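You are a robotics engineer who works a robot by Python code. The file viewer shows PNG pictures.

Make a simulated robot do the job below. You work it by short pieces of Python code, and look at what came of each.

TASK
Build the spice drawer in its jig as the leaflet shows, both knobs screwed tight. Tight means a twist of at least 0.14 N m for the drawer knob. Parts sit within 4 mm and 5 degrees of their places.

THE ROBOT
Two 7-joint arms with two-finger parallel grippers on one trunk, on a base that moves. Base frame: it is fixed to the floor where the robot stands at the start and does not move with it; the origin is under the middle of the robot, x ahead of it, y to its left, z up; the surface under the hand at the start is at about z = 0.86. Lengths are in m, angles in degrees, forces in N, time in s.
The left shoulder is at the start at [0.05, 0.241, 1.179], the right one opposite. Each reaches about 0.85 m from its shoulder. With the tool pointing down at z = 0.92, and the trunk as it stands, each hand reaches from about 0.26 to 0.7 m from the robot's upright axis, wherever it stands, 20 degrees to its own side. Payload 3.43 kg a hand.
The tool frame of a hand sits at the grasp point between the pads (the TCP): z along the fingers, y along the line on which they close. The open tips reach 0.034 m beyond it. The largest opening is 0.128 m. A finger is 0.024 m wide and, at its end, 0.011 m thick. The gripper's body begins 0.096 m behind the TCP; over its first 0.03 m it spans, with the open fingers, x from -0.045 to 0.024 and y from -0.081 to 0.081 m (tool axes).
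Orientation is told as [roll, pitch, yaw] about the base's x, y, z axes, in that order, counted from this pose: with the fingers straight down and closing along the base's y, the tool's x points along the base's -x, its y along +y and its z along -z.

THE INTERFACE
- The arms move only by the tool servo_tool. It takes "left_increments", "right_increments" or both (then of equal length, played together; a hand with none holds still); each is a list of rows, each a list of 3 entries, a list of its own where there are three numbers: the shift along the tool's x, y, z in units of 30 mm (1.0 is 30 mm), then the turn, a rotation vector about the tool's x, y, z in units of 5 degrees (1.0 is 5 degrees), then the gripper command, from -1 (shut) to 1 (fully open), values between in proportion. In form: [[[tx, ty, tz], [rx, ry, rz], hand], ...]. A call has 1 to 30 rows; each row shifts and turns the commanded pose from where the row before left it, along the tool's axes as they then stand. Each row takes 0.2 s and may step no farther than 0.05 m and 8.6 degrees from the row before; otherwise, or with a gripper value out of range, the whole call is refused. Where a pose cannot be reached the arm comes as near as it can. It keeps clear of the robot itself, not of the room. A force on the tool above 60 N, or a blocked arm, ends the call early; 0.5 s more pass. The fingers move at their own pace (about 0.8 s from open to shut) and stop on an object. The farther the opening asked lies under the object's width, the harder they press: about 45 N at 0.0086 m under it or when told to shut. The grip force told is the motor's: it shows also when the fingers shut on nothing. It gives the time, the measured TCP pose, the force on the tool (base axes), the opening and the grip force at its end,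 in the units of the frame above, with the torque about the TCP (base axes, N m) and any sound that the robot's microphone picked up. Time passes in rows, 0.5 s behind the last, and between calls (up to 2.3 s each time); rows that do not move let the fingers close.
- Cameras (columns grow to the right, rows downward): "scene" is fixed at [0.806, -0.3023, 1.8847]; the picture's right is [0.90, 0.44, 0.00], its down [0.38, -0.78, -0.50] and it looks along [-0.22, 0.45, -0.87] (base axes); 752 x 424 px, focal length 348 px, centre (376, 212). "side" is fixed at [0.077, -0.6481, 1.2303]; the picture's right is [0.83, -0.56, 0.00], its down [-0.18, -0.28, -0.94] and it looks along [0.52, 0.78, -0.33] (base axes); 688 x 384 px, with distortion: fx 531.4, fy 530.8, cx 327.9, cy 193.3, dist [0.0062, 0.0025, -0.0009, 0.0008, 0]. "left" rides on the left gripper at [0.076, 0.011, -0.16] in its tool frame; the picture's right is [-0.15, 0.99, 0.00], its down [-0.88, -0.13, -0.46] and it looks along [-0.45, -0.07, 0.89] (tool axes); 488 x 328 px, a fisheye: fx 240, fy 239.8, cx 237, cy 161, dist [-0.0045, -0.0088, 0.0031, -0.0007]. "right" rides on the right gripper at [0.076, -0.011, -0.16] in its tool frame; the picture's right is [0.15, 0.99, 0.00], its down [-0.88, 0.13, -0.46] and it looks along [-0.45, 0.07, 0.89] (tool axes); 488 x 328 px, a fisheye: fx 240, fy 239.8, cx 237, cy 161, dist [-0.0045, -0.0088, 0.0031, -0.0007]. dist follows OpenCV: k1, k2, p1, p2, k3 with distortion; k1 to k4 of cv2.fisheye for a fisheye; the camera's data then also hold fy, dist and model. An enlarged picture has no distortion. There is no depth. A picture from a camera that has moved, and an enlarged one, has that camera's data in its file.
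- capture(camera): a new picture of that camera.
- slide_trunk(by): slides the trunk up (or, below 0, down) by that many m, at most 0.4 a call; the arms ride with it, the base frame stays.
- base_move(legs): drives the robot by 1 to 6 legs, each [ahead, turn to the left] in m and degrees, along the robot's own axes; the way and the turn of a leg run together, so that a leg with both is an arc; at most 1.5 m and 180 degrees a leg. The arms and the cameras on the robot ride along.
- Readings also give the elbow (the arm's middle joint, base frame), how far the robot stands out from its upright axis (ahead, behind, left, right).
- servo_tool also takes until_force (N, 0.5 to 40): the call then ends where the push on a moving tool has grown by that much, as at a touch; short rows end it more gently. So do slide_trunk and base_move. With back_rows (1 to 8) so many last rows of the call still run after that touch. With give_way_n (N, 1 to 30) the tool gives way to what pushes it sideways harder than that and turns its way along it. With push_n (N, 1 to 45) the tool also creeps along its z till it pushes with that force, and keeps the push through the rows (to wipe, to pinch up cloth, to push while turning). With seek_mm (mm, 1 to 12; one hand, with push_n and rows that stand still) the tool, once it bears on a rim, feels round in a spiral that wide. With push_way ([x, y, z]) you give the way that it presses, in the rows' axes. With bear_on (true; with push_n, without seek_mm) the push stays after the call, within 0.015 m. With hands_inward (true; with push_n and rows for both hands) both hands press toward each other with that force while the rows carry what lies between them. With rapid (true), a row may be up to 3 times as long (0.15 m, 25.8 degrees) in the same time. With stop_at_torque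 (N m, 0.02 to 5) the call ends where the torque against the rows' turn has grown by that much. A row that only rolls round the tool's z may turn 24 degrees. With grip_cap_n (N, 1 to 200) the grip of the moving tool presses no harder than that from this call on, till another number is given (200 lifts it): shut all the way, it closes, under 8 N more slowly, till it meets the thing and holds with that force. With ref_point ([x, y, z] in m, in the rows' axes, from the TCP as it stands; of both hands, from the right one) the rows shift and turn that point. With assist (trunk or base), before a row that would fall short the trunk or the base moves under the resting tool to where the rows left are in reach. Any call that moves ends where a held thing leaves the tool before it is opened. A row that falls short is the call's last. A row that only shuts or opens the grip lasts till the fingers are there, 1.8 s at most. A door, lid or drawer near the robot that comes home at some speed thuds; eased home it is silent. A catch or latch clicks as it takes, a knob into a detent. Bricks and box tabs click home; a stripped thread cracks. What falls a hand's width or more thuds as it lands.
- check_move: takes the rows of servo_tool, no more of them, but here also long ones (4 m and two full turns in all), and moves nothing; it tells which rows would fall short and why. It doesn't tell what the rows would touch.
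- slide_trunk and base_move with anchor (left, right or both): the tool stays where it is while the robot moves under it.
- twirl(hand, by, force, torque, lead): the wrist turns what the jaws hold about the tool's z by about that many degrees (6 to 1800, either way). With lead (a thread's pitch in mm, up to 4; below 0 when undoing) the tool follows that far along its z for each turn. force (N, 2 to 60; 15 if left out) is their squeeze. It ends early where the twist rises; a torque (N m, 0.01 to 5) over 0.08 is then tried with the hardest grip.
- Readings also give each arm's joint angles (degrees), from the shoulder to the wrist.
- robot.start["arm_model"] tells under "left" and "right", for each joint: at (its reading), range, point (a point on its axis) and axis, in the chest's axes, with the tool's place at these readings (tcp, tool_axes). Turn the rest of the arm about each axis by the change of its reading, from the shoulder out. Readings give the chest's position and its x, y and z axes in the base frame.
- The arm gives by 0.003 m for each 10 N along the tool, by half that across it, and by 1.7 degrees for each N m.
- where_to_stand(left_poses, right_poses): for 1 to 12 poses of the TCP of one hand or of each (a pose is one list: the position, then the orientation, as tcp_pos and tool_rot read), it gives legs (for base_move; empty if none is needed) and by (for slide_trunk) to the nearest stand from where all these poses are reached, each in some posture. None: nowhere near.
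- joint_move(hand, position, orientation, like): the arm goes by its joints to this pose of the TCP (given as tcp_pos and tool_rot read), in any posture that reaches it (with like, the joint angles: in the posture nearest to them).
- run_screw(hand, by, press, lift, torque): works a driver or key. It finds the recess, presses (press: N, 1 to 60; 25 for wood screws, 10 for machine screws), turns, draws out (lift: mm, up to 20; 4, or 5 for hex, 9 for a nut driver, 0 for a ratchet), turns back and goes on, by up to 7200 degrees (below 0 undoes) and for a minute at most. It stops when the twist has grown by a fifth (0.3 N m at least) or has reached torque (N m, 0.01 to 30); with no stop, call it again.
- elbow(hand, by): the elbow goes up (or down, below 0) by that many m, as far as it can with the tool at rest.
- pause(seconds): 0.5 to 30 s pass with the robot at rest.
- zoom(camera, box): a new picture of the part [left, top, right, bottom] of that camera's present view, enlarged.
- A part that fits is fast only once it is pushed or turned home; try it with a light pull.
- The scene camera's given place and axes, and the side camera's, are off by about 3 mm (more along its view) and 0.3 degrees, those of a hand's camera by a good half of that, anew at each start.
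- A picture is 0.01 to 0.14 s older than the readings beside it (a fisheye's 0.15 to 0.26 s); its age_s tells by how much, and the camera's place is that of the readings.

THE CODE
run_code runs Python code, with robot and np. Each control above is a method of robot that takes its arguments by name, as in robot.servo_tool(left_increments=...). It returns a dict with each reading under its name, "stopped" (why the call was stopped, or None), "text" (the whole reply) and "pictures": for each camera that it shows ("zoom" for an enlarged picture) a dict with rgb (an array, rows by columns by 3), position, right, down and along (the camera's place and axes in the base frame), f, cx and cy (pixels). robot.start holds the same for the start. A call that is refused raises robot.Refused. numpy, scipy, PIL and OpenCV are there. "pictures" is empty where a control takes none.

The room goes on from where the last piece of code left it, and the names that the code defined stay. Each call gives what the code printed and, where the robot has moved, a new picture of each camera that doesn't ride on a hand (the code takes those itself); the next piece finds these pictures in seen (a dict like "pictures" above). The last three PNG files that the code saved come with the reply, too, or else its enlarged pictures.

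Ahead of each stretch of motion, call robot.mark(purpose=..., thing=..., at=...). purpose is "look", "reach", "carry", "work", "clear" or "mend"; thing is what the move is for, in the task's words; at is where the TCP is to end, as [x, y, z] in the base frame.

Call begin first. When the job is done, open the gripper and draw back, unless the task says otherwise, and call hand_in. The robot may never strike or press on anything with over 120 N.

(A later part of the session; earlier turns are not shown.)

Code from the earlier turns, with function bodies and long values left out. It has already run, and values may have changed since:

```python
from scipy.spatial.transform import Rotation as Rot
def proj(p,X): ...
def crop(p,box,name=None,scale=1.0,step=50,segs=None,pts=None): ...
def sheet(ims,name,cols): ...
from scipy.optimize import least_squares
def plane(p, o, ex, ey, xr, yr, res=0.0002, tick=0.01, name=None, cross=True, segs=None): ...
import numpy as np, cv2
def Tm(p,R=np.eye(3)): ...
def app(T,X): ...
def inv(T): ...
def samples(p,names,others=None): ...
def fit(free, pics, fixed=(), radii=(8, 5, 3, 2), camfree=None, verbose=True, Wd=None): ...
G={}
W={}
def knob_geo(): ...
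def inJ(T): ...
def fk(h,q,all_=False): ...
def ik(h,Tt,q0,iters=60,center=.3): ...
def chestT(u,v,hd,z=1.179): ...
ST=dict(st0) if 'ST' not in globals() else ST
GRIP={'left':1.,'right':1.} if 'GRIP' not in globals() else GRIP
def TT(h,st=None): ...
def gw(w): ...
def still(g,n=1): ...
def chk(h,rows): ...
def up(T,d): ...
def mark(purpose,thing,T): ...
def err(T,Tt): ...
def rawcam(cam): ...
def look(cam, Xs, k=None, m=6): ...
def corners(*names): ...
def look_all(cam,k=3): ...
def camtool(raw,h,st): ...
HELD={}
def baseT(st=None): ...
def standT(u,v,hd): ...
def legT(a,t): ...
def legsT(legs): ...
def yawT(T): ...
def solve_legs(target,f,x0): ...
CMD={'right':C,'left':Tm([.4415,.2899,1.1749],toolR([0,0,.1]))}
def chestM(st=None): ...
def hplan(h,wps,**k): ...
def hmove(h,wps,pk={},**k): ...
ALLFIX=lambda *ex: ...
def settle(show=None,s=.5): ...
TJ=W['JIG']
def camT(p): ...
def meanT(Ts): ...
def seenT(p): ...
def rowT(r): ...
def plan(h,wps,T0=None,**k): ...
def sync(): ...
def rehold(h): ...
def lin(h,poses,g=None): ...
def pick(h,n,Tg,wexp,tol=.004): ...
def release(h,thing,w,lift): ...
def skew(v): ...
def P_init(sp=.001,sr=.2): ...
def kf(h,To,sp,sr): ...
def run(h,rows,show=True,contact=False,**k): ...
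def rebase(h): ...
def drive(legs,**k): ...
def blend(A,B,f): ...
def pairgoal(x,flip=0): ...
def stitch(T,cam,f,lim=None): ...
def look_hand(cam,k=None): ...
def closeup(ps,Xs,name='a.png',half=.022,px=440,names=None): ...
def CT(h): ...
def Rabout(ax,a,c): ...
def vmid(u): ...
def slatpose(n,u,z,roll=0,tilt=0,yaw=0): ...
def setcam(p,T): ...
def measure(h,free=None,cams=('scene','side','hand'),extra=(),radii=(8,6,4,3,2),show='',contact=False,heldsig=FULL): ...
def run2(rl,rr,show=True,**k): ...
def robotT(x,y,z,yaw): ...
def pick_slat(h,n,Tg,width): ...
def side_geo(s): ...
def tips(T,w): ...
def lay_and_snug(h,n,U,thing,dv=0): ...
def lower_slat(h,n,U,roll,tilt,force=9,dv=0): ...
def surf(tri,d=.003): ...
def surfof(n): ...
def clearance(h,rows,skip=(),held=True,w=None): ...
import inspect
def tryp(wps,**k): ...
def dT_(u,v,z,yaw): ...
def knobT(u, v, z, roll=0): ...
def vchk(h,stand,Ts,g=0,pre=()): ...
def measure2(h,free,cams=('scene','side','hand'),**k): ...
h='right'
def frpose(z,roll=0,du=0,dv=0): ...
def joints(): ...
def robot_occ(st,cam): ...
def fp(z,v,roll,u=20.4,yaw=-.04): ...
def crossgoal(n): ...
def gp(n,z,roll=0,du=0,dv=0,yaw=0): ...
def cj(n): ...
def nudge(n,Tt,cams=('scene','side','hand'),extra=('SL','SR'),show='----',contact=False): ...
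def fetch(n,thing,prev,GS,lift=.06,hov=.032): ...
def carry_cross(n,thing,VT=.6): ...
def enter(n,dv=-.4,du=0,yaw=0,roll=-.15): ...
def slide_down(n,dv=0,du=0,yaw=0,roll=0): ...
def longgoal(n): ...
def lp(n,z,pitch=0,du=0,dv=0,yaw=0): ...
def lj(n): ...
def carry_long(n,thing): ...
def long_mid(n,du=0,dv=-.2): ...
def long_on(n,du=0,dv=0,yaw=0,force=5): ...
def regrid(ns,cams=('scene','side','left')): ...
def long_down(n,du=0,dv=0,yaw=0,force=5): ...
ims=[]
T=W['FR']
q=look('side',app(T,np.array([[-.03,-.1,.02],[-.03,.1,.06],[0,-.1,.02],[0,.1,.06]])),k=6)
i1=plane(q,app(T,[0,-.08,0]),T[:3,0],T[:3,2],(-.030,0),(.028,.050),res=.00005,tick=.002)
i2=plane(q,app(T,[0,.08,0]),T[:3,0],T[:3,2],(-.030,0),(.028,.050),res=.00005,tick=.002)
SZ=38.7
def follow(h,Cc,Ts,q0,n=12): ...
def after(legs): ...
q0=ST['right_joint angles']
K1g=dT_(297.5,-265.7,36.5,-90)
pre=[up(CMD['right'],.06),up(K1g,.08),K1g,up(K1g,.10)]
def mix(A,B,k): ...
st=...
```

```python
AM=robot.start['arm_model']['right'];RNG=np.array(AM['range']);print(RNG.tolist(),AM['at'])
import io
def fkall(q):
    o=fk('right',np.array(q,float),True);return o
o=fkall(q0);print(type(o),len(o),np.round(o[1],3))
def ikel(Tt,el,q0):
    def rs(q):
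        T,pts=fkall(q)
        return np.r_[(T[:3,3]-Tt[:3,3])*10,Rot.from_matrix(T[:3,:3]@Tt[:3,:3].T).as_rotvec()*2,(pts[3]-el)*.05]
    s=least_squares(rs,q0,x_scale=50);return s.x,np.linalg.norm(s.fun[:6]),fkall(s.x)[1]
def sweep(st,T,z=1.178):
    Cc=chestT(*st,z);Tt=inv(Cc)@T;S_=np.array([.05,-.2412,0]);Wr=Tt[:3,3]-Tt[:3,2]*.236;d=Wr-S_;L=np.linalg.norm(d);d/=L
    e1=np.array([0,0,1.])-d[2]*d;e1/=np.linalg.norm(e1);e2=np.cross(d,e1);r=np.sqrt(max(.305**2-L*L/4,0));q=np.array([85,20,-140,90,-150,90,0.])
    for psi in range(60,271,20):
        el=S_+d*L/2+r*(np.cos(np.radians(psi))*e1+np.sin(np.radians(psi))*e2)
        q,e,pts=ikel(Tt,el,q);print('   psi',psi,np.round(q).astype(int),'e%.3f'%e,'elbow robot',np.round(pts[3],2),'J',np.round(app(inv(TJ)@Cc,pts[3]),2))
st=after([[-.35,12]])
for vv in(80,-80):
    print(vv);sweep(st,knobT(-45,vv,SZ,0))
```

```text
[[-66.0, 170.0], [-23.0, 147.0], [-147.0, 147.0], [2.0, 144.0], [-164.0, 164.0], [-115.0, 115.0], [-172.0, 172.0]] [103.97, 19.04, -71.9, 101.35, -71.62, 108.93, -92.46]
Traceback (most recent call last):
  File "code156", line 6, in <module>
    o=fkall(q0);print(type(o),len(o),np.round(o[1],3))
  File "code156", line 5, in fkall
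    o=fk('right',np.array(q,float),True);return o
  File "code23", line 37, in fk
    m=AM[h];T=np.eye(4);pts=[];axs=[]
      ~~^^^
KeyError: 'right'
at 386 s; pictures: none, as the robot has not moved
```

```python
AM=robot.start['arm_model']
o=fkall(q0);print(type(o),len(o),[np.shape(x) for x in o]);print(np.round(err(chestM()@fk('right',np.array(q0)),TT('right')),1))
def ikel(Tt,el,q0):
    def rs(q):
        o=fkall(q);T,pts=o[0],o[1]
        return np.r_[(T[:3,3]-Tt[:3,3])*10,Rot.from_matrix(T[:3,:3]@Tt[:3,:3].T).as_rotvec()*2,(pts[3]-el)*.5]
    s=least_squares(rs,q0,x_scale=50);return s.x,np.linalg.norm(s.fun[:6]),fkall(s.x)[1]
def sweep(st,T,z=1.178):
    Cc=chestT(*st,z);Tt=inv(Cc)@T;S_=np.array([.05,-.2412,0]);Wr=Tt[:3,3]-Tt[:3,2]*.236;d=Wr-S_;L=np.linalg.norm(d);d/=L
    e1=np.array([0,0,1.])-d[2]*d;e1/=np.linalg.norm(e1);e2=np.cross(d,e1);r=np.sqrt(max(.305**2-L*L/4,0));q=np.array([85,20,-140,90,-150,90,0.])
    for psi in range(60,271,20):
        el=S_+d*L/2+r*(np.cos(np.radians(psi))*e1+np.sin(np.radians(psi))*e2)
        q,e,pts=ikel(Tt,el,q);print('   psi',psi,np.round(q).astype(int),'e%.3f'%e,'elbow robot',np.round(pts[3],2),'J',np.round(app(inv(TJ)@Cc,pts[3]),2))
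st=after([[-.35,12]])
for vv in(80,-80):
    print(vv);sweep(st,knobT(-45,vv,SZ,0))
```

```text
<class 'tuple'> 3 [(4, 4), (7, 3), (7, 3)]
[[ 1.1  0.8 -0.6]
 [ 0.  -0.  -0. ]]
80
   psi 60 [  81    0 -132   79 -166  107  136] e0.000 elbow robot [ 0.35 -0.23 -0.06] J [-0.21 -0.13  0.24]
   psi 80 [  71    7 -116   79 -185  108  122] e0.000 elbow robot [ 0.34 -0.26 -0.11] J [-0.21 -0.17  0.2 ]
   psi 100 [  59   11  -98   79 -204  105  109] e0.000 elbow robot [ 0.31 -0.28 -0.16] J [-0.22 -0.2   0.14]
   psi 120 [  46   11  -80   79 -221   98   98] e0.000 elbow robot [ 0.27 -0.28 -0.21] J [-0.26 -0.21  0.09]
   psi 140 [  34    7  -63   79 -237   88   90] e0.000 elbow robot [ 0.23 -0.26 -0.25] J [-0.3  -0.22  0.05]
   psi 160 [  24    0  -47   79 -252   76   84] e0.000 elbow robot [ 0.19 -0.22 -0.28] J [-0.36 -0.21  0.03]
   psi 180 [  16  -10  -32   79 -266   64   82] e0.000 elbow robot [ 0.15 -0.18 -0.29] J [-0.42 -0.19  0.02]
   psi 200 [  10  -21  -17   79 -282   51   83] e0.000 elbow robot [ 0.12 -0.12 -0.28] J [-0.47 -0.16  0.03]
   psi 220 [   8  -34   -3   79 -302   39   90] e0.000 elbow robot [ 0.11 -0.07 -0.25] J [-0.51 -0.12  0.05]
   psi 240 [  10  -46   14   79 -332   30  106] e0.000 elbow robot [ 0.11 -0.02 -0.21] J [-0.53 -0.08  0.09]
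   psi 260 [  18  -57   36   79 -370   28  133] e0.000 elbow robot [ 0.12  0.01 -0.16] J [-0.54 -0.04  0.14]
-80
   psi 60 [  82   25 -137  108 -181  117  141] e0.000 elbow robot [ 0.33 -0.36 -0.05] J [-0.16 -0.26  0.25]
   psi 80 [  68   35 -118  108 -200  114  123] e0.000 elbow robot [ 0.29 -0.41 -0.11] J [-0.18 -0.31  0.2 ]
   psi 100 [  48   39  -94  108 -217  106  107] e0.000 elbow robot [ 0.24 -0.42 -0.17] J [-0.21 -0.36  0.14]
   psi 120 [  28   37  -69  108 -230   94   95] e0.000 elbow robot [ 0.18 -0.41 -0.22] J [-0.27 -0.38  0.08]
   psi 140 [  12   29  -48  108 -241   81   86] e0.000 elbow robot [ 0.12 -0.38 -0.27] J [-0.34 -0.38  0.04]
   psi 160 [   1   16  -32  108 -251   66   79] e0.000 elbow robot [ 0.07 -0.32 -0.3 ] J [-0.41 -0.35  0.01]
   psi 180 [  -6    2  -18  108 -260   50   74] e0.000 elbow robot [ 0.04 -0.25 -0.31] J [-0.48 -0.3  -0.  ]
   psi 200 [  -9  -14   -7  108 -269   34   72] e0.000 elbow robot [ 0.02 -0.17 -0.3 ] J [-0.53 -0.24  0.01]
   psi 220 [  -9  -30    6  108 -285   17   77] e0.000 elbow robot [ 0.03 -0.09 -0.27] J [-0.57 -0.18  0.04]
   psi 240 [  -5  -45   20  108 -367    6  148] e0.000 elbow robot [ 0.05 -0.03 -0.22] J [-0.58 -0.11  0.08]
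   psi 260 [   9  -59   43  108 -437   19  207] e0.000 elbow robot [ 0.09  0.02 -0.17] J [-0.56 -0.05  0.14]
at 386 s; pictures: none, as the robot has not moved
```

```python
def revolve(prof,N=40):
    a=np.linspace(0,2*np.pi,N+1);tri=[]
    for (r0,z0),(r1,z1) in zip(prof[:-1],prof[1:]):
        for i in range(N):
            P=lambda r,z,t:[r*np.cos(t),r*np.sin(t),z]
            A,B,C_,D_=P(r0,z0,a[i]),P(r0,z0,a[i+1]),P(r1,z1,a[i+1]),P(r1,z1,a[i])
            if r0>0: tri.append([A,B,C_])
            if r1>0: tri.append([A,C_,D_])
    return np.array(tri)/1000
AXI={}
def axi(n,prof,circles,limbs,step=1.0):
    X=[];D_=[];I=[];k=0
    for r,z in circles:
        m=max(16,int(2*np.pi*r/step));t=np.linspace(0,2*np.pi,m,endpoint=False)
        X.append(np.c_[r*np.cos(t),r*np.sin(t),0*t+z]/1000);D_.append(np.c_[-np.sin(t),np.cos(t),0*t]);I.append(np.full(m,k));k+=1
    AXI[n]=(np.concatenate(X),np.concatenate(D_),np.concatenate(I),limbs,step)
    G[n]=dict(tri=revolve(prof),E=np.zeros((0,2,3)),X=AXI[n][0],D=AXI[n][1],I=AXI[n][2])
if 'samples0' not in globals(): samples0=samples
def samples(p,names,others=None):
    oth=p.get('W',W) if others is None else others
    for n,(X,D_,I,limbs,step) in AXI.items():
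        if n not in oth: continue
        c=app(inv(oth[n]),p['position']);d=np.hypot(*c[:2]);ph=np.arctan2(c[1],c[0]);Xs=[X];Ds=[D_];Is=[I];k=20
        for r,z0,z1 in limbs:
            if d>r/1000*1.05:
                for s in(1,-1):
                    t=ph+s*np.arccos(r/1000/d);z=np.arange(z0+.5,z1,step*.6)/1000
                    Xs.append(np.c_[0*z+r/1000*np.cos(t),0*z+r/1000*np.sin(t),z]);Ds.append(np.tile([0,0,1.],(len(z),1)));Is.append(np.full(len(z),k));k+=1
        G[n].update(X=np.concatenate(Xs),D=np.concatenate(Ds),I=np.concatenate(Is))
    return samples0(p,names,others)
KP_=[(0,0),(9,0),(9,14),(15,18),(15,27),(12,30),(0,30)]
for k in('K1','K2'): axi(k,KP_,[(9,0),(15,18),(15,27),(12,30)],[(9,0,14),(15,18,27)])
RS=np.array([[0,0,-1],[0,1,0],[1,0,0]],float)   # part z along -u
for k,y in(('TL',.08),('TR',-.08)):
    axi(k,[(0,0),(3,0),(3,11.2),(2.2,12),(0,12)],[(2.2,12)],[(3,.5,11)],step=.7);W[k]=W['FR']@Tm([-.0092,y,.03865],RS)
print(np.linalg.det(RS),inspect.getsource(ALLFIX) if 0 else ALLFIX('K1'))
ps=measure(h,free={'K1':[.003,.003,.001,0,0,0],'K2':[.003,.003,.001,0,0,0]},cams=('scene','side'),show='--',contact=True)
print(inJ(W['K1']),inJ(W['K2']))
q=look('side',corners('TL','TR'),k=6);fit({'TL':[.002,0,.002,0,0,0],'TR':[.002,0,.002,0,0,0]},[q],radii=(4,3,2))
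for k in('TL','TR'): print(k,np.round(app(inv(W['FR']),W[k][:3,3])*1000,2),inJ(W[k])[0])
closeup(ps,[app(W[k],[0,0,.015]) for k in('K1','K2')],half=.025,px=450,names=['K1','K2'])
closeup([q],[app(W[k],[0,0,.006]) for k in('TL','TR')],name='b.png',half=.012,px=450,names=['TL','TR'])
```

```text
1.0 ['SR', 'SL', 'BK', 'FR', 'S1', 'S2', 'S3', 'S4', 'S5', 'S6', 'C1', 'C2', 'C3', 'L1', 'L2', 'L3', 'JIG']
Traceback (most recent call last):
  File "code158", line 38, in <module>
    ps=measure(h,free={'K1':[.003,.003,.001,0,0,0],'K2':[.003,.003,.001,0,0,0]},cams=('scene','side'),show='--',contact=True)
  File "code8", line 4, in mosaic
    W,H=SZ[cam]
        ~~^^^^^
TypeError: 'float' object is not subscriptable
at 386 s; pictures: none, as the robot has not moved
```

```python
SZ={'scene':(752,424),'side':(688,384),'left':(488,328),'right':(488,328)};ZS=38.7
ps=measure(h,free={'K1':[.003,.003,.001,0,0,0],'K2':[.003,.003,.001,0,0,0]},cams=('scene','side'),show='--',contact=True)
print(inJ(W['K1']),inJ(W['K2']))
q=look('side',corners('TL','TR'),k=6);fit({'TL':[.002,0,.002,0,0,0],'TR':[.002,0,.002,0,0,0]},[q],radii=(4,3,2))
for k in('TL','TR'): print(k,np.round(app(inv(W['FR']),W[k][:3,3])*1000,2),inJ(W[k])[0])
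closeup(ps,[app(W[k],[0,0,.015]) for k in('K1','K2')],half=.025,px=450,names=['K1','K2'])
closeup([q],[app(W[k],[0,0,.006]) for k in('TL','TR')],name='b.png',half=.012,px=450,names=['TL','TR'])
```

```text
L4 d [-0.    0.02  0.11] [ 0.47  0.03 -0.03] sd [0.15 0.19 0.08] [0.3  0.07 0.11] scene:109/0.28 side:88/0.12
K1 d [-0.56  0.2  -0.17] [0. 0. 0.] sd [0.1  0.13 0.08] [0. 0. 0.] scene:97/0.72 side:203/0.51
K2 d [-0.53  0.23 -0.22] [0. 0. 0.] sd [0.06 0.08 0.07] [0. 0. 0.] scene:117/0.67 side:204/0.77
L4 to goal [-0.01 -0.84  0.41] [0.28 0.05 0.03]
(array([ 296.92, -265.44,  -12.21]), array([ 0. ,  0. , -5.1])) (array([  24.61, -586.18,  -12.26]), array([ 0. ,  0. , -5.1]))
TL d [-0.31  0.   -0.  ] [0. 0. 0.] sd [0.11 0.   0.07] [0. 0. 0.] side:49/0.41
TR d [-0.26  0.   -0.02] [0. 0. 0.] sd [0.11 0.   0.06] [0. 0. 0.] side:50/0.43
solution.py:74: UserWarning: Gimbal lock detected. Setting third angle to zero since it is not possible to uniquely determine all angles.
TL [-9.51 80.03 38.65] [11.47 80.32 38.75]
TR [ -9.46 -79.98  38.63] [ 11.44 -79.68  38.73]
at 386 s; pictures: a.png, b.png
```

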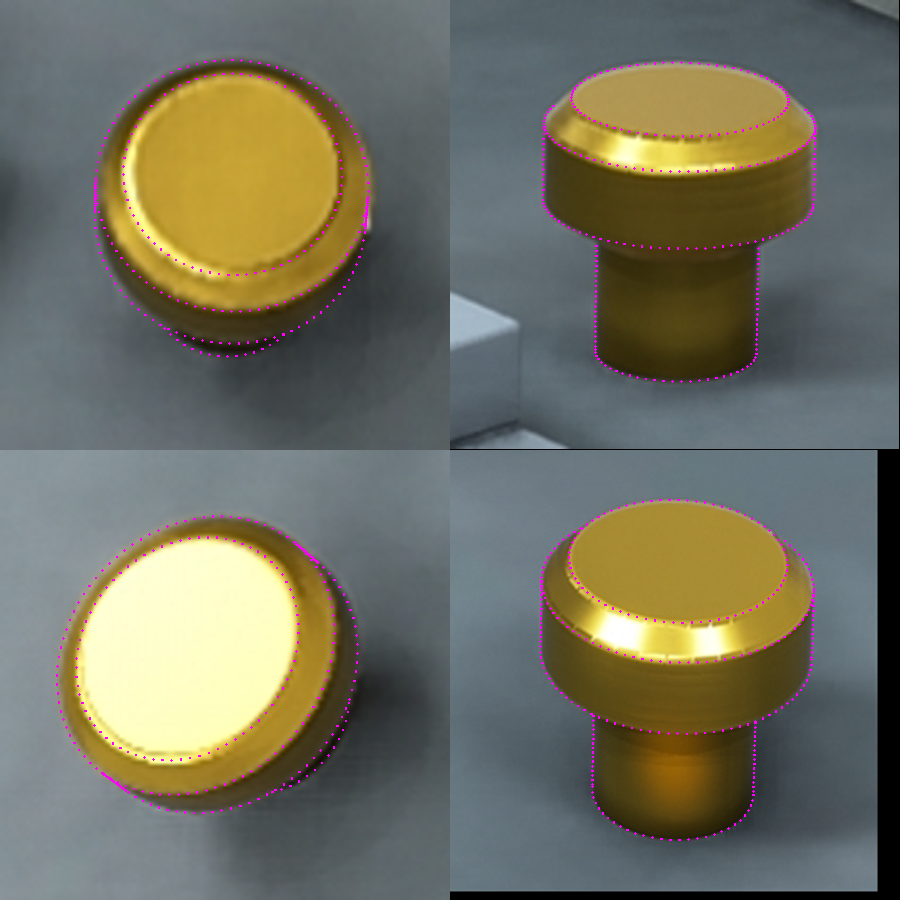

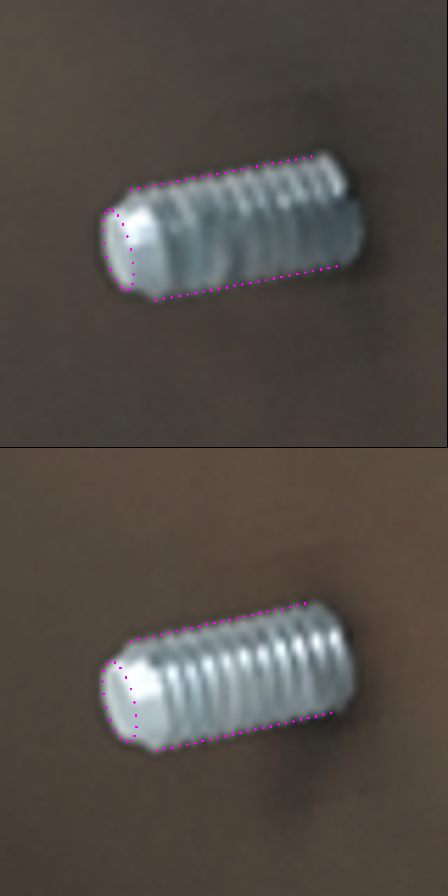

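```python
def kgrasp(n,yaw):
    p_=inJ(W[n])[0];return dT_(p_[0],p_[1],-12.1+45,yaw)
n='K1';Tg=kgrasp(n,-90);g=gw(.046)
mark('clear','fourth long divider',up(CMD[h],.06));HELD.pop(h,None);r=run(h,still(gw(.020)),contact=True,show=False)
T0=CMD[h].copy()
rows=plan(h,[(up(T0,.065),.02,None),(up(Tg,.10),.04,g),(up(Tg,.028),0,g)]);r=chk(h,rows);b=clearance(h,rows)
if 'every row' in r['text']:
    mark('reach','first knob',Tg);r=run(h,rows)
    ps=measure(h,free={n:[.002,.002,.0005,0,0,0]},show='---');print(inJ(W[n]),err(seenT(ps[2]),kgrasp(n,-90)))
    closeup(ps,[app(W[n],[0,0,.015])],half=.04,px=450,names=[n])
```

```text
17 rows: every row is in reach
  clear: finger-L4 6@1, finger-K1 14@17, finger-C2 15@1, finger-RACK 22@17, finger-C3 23@1, finger-L3 25@1, finger-SR 26@1, finger-S2 28@1
t 391.0 right [0.6412, 0.1058, 0.9326] [0.1, -0.3, -85.1] F [0.2, 0.6, 0.1] M [0.01, -0.02, -0.01] w 0.0457 0.2 q [81.6, 65.4, -81.1, 77.4, -94.0, 90.5, -59.9]
  > right joints allow a turn about the tool's z of: [230.0, -110.0]
  > stops so far: 1
  reading - aim [2.47 0.07 0.16] [-0.3 -0.1 -0.2]
K1 d [ 0.35  0.4  -0.19] [0. 0. 0.] sd [0.06 0.07 0.06] [0. 0. 0.] scene:96/0.68 side:191/0.46 right:169/0.83
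right d [-0.01  0.04  0.17] [-0.05  0.02 -0.02] sd [0.15 0.16 0.08] [0.05 0.04 0.03] K1:169/0.83 SR:100/1.08 BK:19/1.69 JIG:253/1.08
right seen - aim [ 1.61  0.33 -0.6 ] [-0.26  0.09 -0.03]
(array([ 297.3 , -265.08,  -12.4 ]), array([ 0. ,  0. , -5.1])) (array([ 1.32, -0.04, 27.48]), array([-0.26,  0.09, -0.03]))
at 391 s; pictures: scene, side, a.png
```

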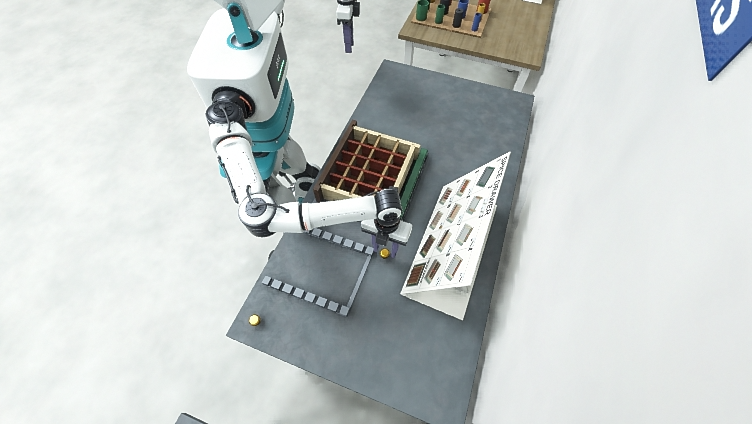

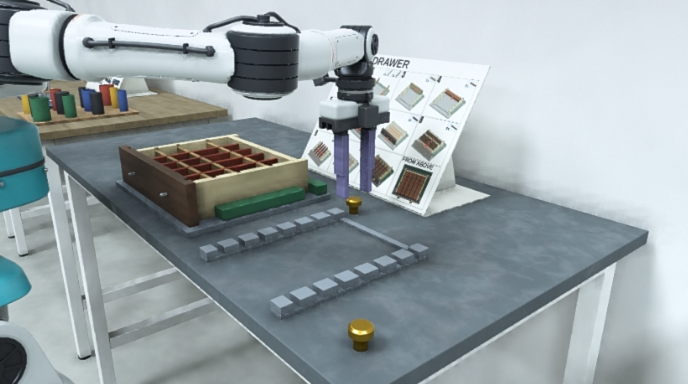

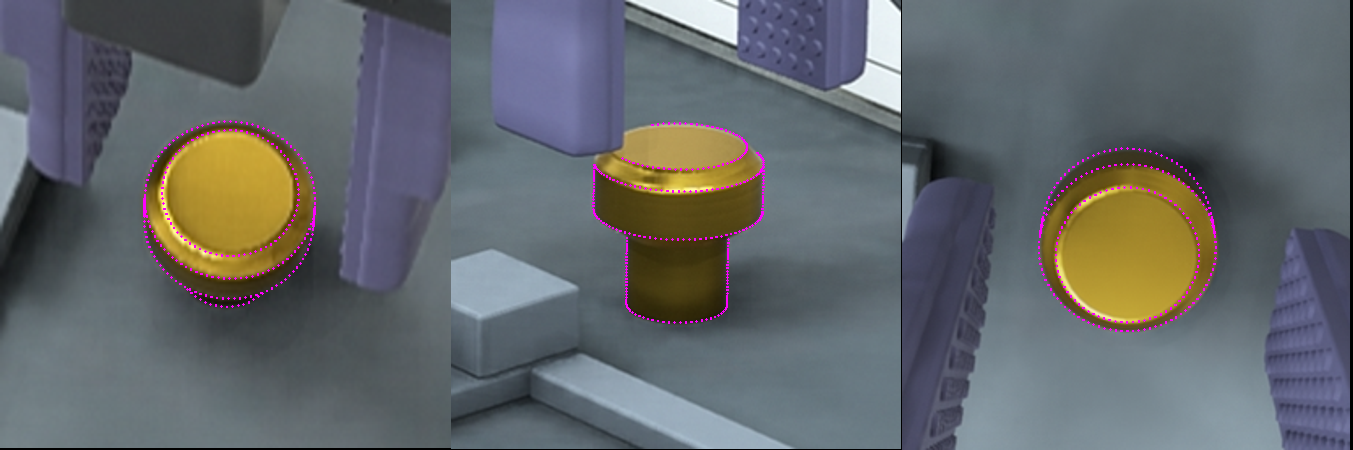

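```python
import inspect
names=[k for k,v in globals().items() if callable(v) and getattr(v,'__module__',None) in (None,'__main__',globals().get('__name__')) and hasattr(v,'__code__')]
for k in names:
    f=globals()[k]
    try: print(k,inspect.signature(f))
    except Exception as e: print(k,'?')
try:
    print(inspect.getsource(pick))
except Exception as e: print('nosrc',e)
print(inJ(CMD['right']), GRIP, HELD)
print(ST.keys() if hasattr(ST,'keys') else ST)
```

```text
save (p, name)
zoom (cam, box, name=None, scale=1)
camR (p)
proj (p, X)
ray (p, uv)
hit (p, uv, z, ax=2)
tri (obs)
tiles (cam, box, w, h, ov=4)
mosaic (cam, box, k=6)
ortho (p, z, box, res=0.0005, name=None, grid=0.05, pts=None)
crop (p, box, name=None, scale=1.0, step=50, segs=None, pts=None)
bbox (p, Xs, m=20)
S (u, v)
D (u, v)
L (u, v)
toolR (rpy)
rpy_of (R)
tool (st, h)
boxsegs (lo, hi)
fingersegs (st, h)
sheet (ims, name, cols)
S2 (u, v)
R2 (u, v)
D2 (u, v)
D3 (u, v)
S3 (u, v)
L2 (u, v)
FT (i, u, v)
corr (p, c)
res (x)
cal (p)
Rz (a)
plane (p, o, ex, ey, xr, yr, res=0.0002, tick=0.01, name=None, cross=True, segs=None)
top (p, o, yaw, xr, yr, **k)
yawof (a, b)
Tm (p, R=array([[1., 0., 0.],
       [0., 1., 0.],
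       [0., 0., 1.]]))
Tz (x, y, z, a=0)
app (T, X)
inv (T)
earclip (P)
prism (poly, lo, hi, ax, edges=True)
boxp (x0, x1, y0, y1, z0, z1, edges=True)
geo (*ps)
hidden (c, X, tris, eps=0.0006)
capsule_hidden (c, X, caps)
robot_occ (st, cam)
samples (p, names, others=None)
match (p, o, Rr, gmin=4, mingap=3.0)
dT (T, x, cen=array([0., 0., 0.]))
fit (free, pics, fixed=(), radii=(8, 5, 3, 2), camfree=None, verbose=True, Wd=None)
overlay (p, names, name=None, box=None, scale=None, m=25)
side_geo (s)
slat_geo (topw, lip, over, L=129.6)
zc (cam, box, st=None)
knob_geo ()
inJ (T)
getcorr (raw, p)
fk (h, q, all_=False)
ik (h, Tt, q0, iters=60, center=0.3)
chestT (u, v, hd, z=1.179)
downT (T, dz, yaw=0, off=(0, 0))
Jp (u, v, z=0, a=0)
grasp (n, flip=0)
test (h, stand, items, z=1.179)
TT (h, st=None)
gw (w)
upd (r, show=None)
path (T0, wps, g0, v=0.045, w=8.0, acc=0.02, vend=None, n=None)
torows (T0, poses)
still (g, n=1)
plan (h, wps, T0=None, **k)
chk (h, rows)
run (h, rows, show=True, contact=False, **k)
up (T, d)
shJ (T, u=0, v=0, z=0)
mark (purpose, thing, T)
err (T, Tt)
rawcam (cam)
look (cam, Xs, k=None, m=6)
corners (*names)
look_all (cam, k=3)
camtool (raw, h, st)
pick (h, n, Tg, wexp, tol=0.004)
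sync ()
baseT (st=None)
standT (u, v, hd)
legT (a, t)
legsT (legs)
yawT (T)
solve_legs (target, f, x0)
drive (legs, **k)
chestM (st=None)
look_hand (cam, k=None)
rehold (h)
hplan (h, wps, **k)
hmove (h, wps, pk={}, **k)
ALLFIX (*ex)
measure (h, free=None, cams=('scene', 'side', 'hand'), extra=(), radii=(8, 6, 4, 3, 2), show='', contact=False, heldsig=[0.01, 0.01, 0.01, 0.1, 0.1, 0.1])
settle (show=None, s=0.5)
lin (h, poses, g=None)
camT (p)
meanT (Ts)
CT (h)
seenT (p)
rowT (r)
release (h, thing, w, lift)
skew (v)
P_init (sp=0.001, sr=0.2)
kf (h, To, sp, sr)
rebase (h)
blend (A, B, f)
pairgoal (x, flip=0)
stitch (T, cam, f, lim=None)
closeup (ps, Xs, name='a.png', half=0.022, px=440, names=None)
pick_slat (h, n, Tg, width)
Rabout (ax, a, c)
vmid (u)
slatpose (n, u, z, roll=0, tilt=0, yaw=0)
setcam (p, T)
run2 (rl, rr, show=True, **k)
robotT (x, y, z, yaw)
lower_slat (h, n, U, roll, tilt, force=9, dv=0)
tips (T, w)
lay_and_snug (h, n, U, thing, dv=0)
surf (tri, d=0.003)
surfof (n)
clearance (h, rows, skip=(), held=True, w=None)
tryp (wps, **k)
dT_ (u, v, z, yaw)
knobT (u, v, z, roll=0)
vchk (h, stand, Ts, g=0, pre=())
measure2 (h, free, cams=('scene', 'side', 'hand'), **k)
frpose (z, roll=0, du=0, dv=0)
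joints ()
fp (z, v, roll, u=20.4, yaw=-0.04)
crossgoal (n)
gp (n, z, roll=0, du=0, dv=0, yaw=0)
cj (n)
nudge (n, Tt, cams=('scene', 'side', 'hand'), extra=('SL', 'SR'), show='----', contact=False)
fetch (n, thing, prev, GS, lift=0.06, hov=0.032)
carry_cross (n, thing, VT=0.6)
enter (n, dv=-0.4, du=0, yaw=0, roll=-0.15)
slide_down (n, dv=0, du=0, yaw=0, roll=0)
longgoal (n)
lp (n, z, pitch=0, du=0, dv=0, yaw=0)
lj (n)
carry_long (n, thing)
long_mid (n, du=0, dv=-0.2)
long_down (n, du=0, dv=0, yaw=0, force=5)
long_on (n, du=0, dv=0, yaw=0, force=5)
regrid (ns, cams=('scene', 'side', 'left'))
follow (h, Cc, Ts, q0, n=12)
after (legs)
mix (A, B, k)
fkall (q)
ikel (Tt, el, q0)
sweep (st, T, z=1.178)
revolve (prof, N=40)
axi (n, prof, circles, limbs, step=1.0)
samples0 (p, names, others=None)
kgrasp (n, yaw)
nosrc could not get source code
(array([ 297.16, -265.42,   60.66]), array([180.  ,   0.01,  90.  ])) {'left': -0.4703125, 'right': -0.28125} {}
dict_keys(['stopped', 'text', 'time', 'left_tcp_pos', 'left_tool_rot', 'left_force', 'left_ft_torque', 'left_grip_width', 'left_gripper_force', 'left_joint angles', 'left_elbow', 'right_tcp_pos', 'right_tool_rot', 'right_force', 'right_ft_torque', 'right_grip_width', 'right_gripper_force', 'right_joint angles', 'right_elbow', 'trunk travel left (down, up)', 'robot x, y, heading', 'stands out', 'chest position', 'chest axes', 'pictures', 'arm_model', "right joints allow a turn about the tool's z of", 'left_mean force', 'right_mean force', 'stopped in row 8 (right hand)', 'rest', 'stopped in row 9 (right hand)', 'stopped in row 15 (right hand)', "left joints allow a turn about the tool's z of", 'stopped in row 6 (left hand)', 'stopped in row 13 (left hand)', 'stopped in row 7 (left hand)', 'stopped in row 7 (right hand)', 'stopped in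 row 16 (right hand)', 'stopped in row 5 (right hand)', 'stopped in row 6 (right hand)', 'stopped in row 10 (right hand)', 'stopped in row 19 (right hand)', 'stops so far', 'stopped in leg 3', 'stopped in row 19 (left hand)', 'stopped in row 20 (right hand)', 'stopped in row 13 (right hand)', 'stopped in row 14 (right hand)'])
at 391 s; pictures: none, as the robot has not moved
```

```python
import dis
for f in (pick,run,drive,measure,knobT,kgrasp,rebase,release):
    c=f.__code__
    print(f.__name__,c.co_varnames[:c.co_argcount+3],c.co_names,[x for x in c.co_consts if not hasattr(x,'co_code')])
ims=[]
for cam in ('scene','side','right'):
    r=robot.capture(camera=cam); p=r['pictures'][cam]
    from PIL import Image
    Image.fromarray(p['rgb']).resize((p['rgb'].shape[1]*2,p['rgb'].shape[0]*2)).save(f'v_{cam}.png')
print(r['text'])
```

```text
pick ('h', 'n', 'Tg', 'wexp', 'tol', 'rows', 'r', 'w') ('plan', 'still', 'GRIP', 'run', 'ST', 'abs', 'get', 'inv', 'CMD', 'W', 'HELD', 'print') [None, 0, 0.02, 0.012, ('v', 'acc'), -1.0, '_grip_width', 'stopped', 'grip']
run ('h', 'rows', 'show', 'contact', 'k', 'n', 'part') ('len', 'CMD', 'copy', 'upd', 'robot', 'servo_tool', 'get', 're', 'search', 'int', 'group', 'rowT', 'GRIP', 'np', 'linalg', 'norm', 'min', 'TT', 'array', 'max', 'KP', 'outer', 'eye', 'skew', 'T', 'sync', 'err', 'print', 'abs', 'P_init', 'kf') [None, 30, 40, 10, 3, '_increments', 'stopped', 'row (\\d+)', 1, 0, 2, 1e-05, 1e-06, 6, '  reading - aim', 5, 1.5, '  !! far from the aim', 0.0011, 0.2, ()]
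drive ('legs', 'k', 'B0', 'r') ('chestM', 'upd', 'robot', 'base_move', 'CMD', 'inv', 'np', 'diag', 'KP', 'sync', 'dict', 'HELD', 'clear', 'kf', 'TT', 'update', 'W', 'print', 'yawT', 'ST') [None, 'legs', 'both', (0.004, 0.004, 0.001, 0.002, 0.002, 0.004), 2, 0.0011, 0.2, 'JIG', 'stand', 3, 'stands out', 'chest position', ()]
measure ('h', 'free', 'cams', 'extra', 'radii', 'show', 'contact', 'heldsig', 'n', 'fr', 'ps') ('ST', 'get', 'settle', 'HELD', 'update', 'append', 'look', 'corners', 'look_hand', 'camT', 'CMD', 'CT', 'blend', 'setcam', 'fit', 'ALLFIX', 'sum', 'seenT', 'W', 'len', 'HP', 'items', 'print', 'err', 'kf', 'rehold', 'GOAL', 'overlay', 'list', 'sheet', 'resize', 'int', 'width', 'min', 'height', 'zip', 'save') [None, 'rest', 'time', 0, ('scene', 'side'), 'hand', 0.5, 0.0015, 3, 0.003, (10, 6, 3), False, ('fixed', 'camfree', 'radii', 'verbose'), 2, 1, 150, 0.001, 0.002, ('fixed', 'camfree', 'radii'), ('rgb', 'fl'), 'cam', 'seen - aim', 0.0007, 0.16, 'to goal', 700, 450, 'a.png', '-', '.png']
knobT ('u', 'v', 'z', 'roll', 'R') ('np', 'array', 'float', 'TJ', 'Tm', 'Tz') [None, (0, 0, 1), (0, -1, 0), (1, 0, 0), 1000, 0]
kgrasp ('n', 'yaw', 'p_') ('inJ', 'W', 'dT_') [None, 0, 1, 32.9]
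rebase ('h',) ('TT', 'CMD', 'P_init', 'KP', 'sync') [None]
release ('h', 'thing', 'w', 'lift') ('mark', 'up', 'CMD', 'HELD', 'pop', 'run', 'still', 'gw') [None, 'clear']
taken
at 391 s; pictures: v_scene.png, v_side.png, v_right.png
```

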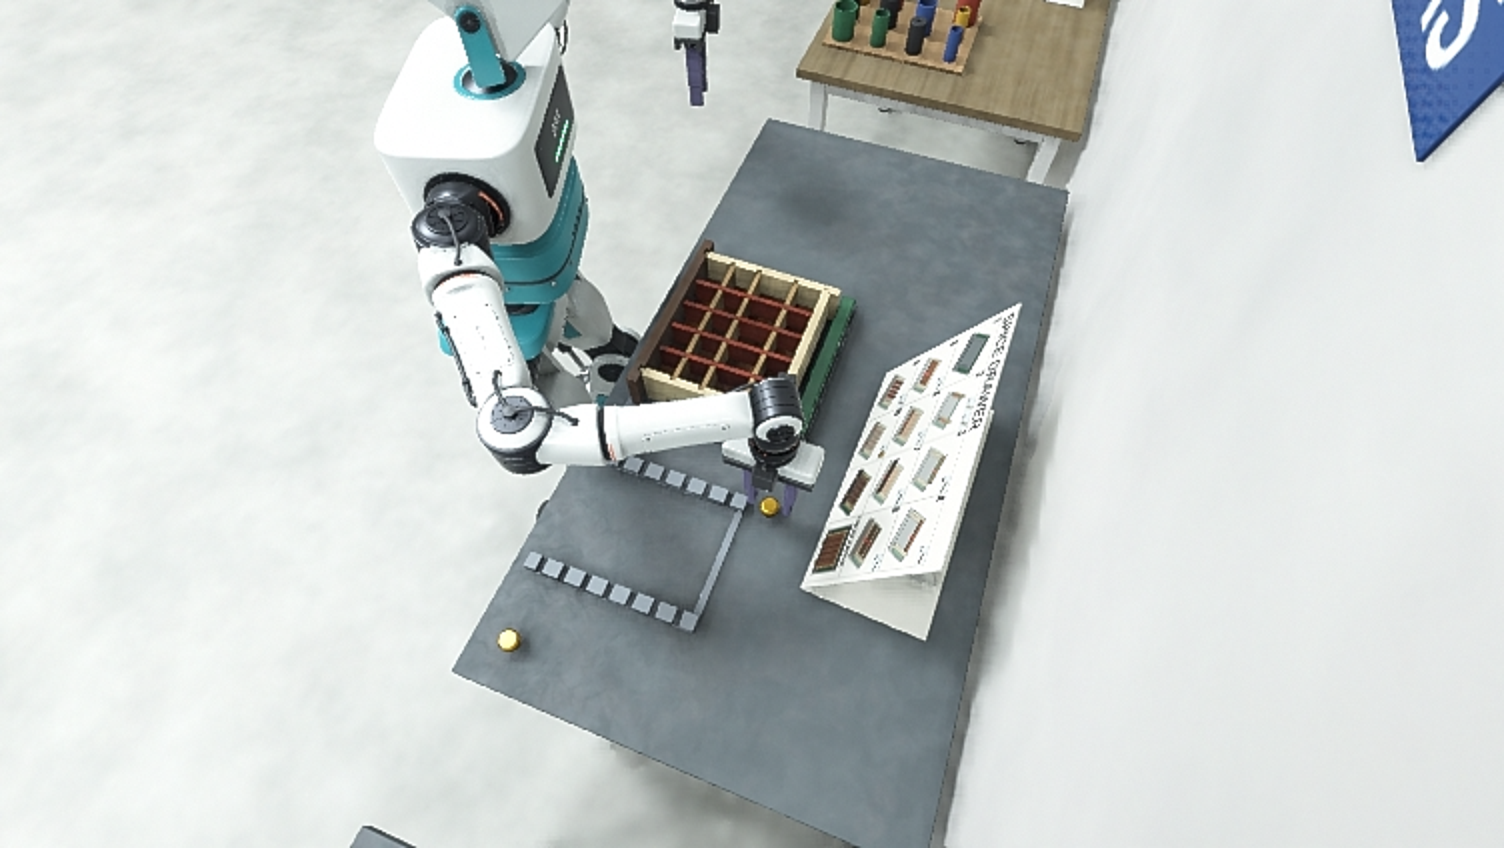

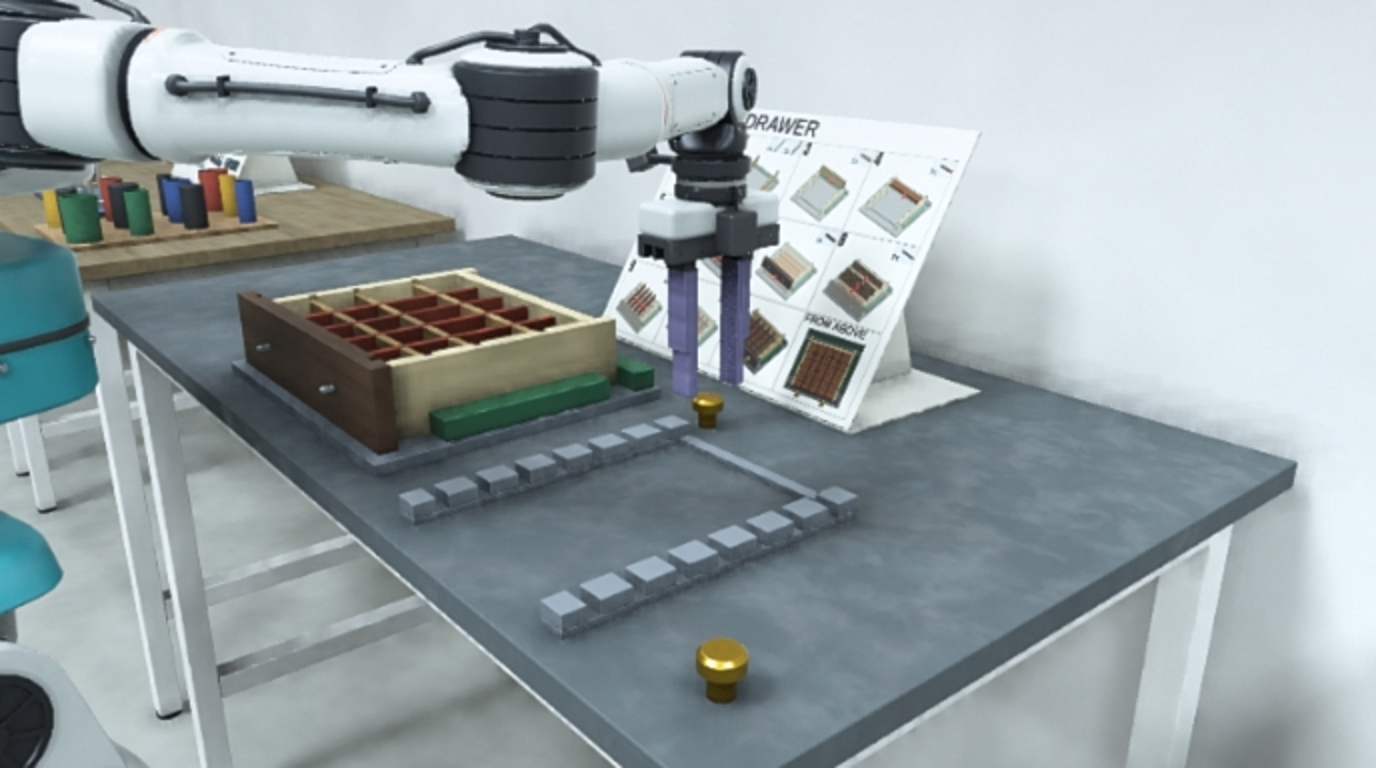

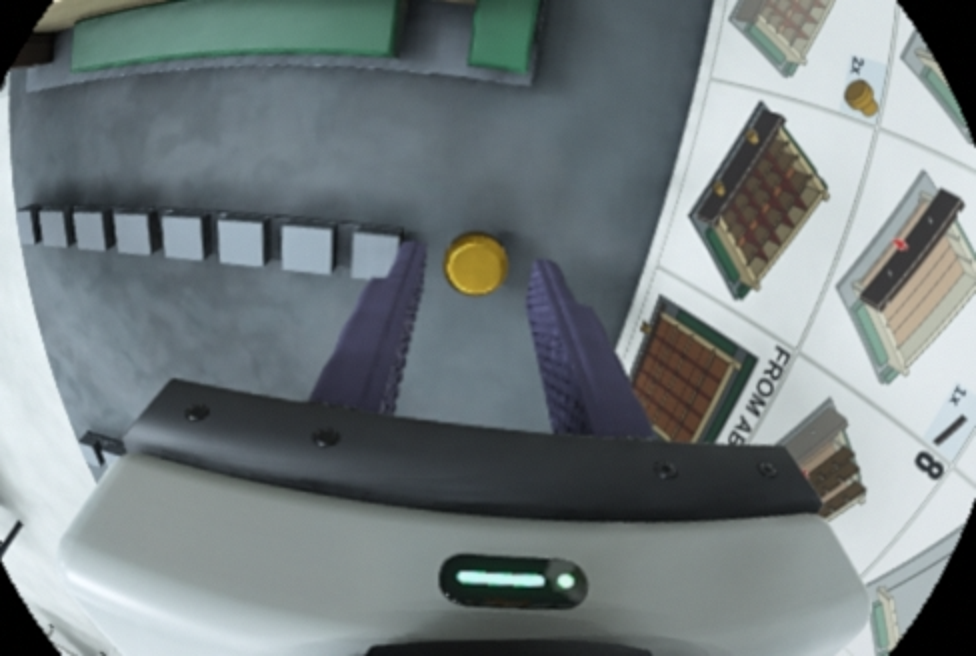

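```python
Tg=kgrasp('K1',-90)
print(inJ(Tg), inJ(W['K1']), list(W.keys()))
rows=plan(h,[(Tg,0,GRIP[h])],v=.02,acc=.012)
print(len(rows)); print(clearance(h,rows,skip=('K1',)))
r=robot.capture(camera='side')
ps=[look('side',corners('K1'),m=25), look('scene',corners('K1'),m=25)]
Image.fromarray(ps[0]['rgb']).save('a.png'); Image.fromarray(ps[1]['rgb']).save('b.png')
```

```text
(array([ 297.3 , -265.08,   32.9 ]), array([-180.,    0.,   90.])) (array([ 297.3 , -265.08,  -12.4 ]), array([ 0. ,  0. , -5.1])) ['SR', 'SL', 'BK', 'FR', 'S2', 'S1', 'S3', 'S4', 'S5', 'S6', 'L1', 'C1', 'L2', 'C2', 'L3', 'C3', 'L4', 'TABLE', 'LEAF', 'RACK', 'K1', 'K2', 'JIG', 'TL', 'TR']
3
  clear: finger-RACK 6@2, finger-TABLE 10@3
{('finger', 'RACK'): (np.float64(0.006163318734973663), 2), ('finger', 'TABLE'): (np.float64(0.010240455005868187), 3)}
at 391 s; pictures: a.png, b.png
```

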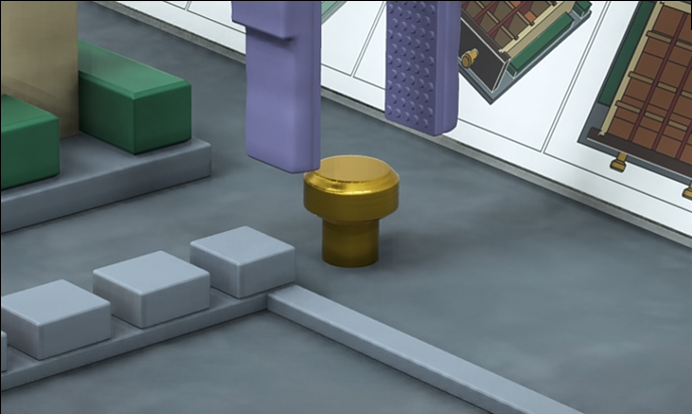

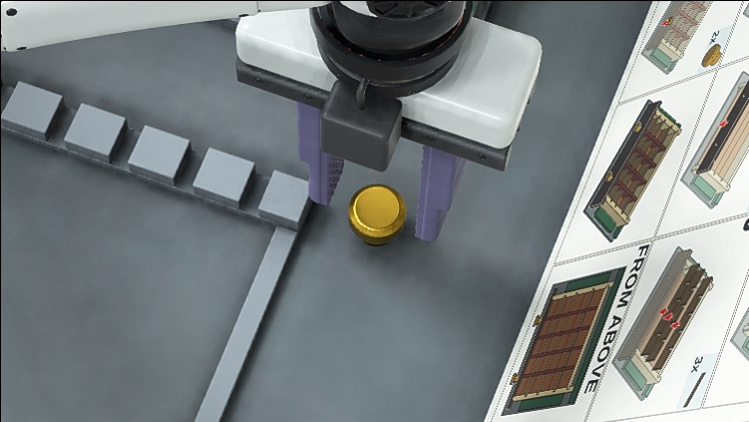

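```python
mark('reach','first knob',Tg)
pick(h,'K1',Tg,.030)
measure(h,cams=('scene','side','hand'),heldsig=[.002,.002,.0005,.01,.01,.0001],show='a',contact=True)
print(HELD[h][0], np.round(HELD[h][1],4))
```

```text
t 393.1 right [0.6393, 0.1051, 0.9035] [0.1, -0.2, -85.1] F [0.6, -0.5, 0.1] M [0.04, 0.03, -0.02] w 0.0287 44.9 q [79.3, 65.3, -81.8, 77.2, -94.3, 87.5, -59.9]
  > right joints allow a turn about the tool's z of: [230.0, -110.0]
  > stops so far: 1
  reading - aim [ 0.14 -0.82 -0.94] [-0.2 -0.1 -0.2]
grip 0.0287 True
K1 d [ 0.02  0.3  -0.02] [0.3  0.07 0.  ] sd [0.15 0.14 0.06] [0.25 0.31 0.01] scene:55/0.63 side:115/0.45 right:155/0.57
right d [ 0.24 -0.36  0.21] [ 0.06  0.1  -0.02] sd [0.12 0.2  0.08] [0.05 0.03 0.04] K1:155/0.57 SR:69/1.12 JIG:187/0.88
right seen - aim [ 0.42 -0.14 -1.03] [-0.25  0.07 -0.14]
K1 [[-0.0888  0.996  -0.0054  0.0003]
 [ 0.9961  0.0888  0.0008  0.    ]
 [ 0.0013 -0.0053 -1.      0.0451]
 [ 0.      0.      0.      1.    ]]
at 394 s; pictures: scene, side, a.png
```

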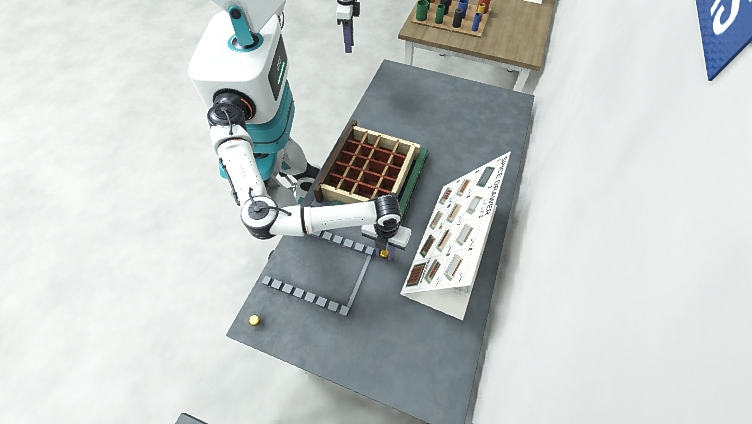

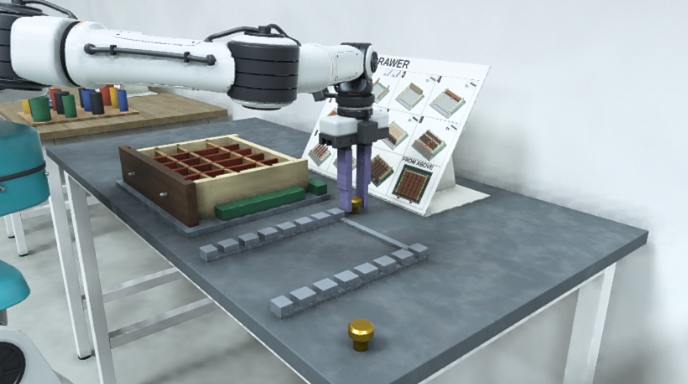

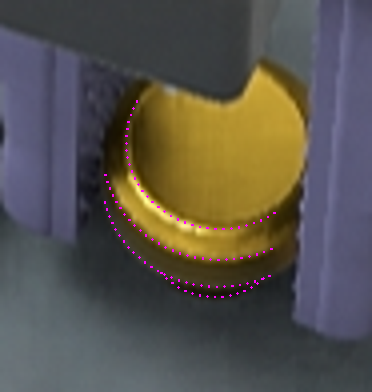

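```python
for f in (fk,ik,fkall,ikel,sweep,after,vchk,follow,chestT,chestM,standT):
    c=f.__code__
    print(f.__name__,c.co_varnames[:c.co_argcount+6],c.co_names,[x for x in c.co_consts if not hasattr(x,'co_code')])
print(ST['chest position'],ST['chest axes'],ST['trunk travel left (down, up)'],ST['stands out'])
print(after([[-.35,12]]))
print([(j['range']) for j in robot.start['arm_model']['right']['joints']] if 'joints' in robot.start['arm_model']['right'] else robot.start['arm_model']['right'])
```

```text
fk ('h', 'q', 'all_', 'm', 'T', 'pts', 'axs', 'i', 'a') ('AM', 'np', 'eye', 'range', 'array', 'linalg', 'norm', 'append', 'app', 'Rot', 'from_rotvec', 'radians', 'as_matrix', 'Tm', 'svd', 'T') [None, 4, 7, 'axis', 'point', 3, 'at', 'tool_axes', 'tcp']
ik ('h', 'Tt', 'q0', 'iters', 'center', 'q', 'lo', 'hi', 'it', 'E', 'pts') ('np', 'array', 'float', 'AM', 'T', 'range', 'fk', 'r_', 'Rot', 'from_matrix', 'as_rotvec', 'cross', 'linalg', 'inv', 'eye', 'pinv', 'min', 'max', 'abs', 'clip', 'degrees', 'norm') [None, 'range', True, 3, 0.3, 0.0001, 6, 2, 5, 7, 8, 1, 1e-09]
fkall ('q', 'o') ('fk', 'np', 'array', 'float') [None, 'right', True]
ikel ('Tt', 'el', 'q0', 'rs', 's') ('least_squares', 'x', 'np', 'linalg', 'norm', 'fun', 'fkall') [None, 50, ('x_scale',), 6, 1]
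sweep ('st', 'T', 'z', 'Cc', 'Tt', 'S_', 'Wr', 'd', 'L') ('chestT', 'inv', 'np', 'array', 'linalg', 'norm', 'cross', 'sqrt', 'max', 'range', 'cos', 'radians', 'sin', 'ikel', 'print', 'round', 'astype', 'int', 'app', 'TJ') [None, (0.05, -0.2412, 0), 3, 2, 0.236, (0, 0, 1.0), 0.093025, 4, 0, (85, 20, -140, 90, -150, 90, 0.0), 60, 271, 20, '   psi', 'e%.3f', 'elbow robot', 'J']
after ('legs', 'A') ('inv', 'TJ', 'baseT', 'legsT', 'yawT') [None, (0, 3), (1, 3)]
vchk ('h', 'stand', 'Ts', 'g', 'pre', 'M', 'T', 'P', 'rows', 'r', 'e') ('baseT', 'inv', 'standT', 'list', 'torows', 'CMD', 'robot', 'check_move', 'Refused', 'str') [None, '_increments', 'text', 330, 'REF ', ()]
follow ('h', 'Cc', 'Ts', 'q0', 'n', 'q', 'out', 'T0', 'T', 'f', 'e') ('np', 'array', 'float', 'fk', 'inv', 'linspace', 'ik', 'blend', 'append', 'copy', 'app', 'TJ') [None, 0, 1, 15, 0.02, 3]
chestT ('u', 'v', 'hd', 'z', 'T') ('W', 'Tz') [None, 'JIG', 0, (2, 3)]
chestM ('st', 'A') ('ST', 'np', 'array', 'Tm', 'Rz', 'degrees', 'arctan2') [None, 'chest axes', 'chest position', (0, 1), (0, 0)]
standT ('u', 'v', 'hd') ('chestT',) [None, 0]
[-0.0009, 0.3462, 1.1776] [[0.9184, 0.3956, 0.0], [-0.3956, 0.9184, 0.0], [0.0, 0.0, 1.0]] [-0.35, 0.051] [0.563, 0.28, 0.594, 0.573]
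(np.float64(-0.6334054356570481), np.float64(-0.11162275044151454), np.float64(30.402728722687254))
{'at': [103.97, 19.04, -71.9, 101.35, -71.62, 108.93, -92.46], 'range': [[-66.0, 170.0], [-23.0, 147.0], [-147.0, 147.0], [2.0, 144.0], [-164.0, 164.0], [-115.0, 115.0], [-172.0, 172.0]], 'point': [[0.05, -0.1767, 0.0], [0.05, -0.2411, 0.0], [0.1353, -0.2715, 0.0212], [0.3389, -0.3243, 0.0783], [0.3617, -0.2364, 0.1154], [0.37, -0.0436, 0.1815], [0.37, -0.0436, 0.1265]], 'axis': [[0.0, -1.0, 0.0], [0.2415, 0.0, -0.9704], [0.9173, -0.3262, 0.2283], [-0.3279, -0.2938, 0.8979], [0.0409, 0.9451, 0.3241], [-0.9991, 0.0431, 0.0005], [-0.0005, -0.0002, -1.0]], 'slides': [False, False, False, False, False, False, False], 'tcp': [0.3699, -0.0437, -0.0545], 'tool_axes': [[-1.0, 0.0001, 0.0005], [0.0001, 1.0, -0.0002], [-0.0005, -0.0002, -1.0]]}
at 394 s; pictures: none, as the robot has not moved
```

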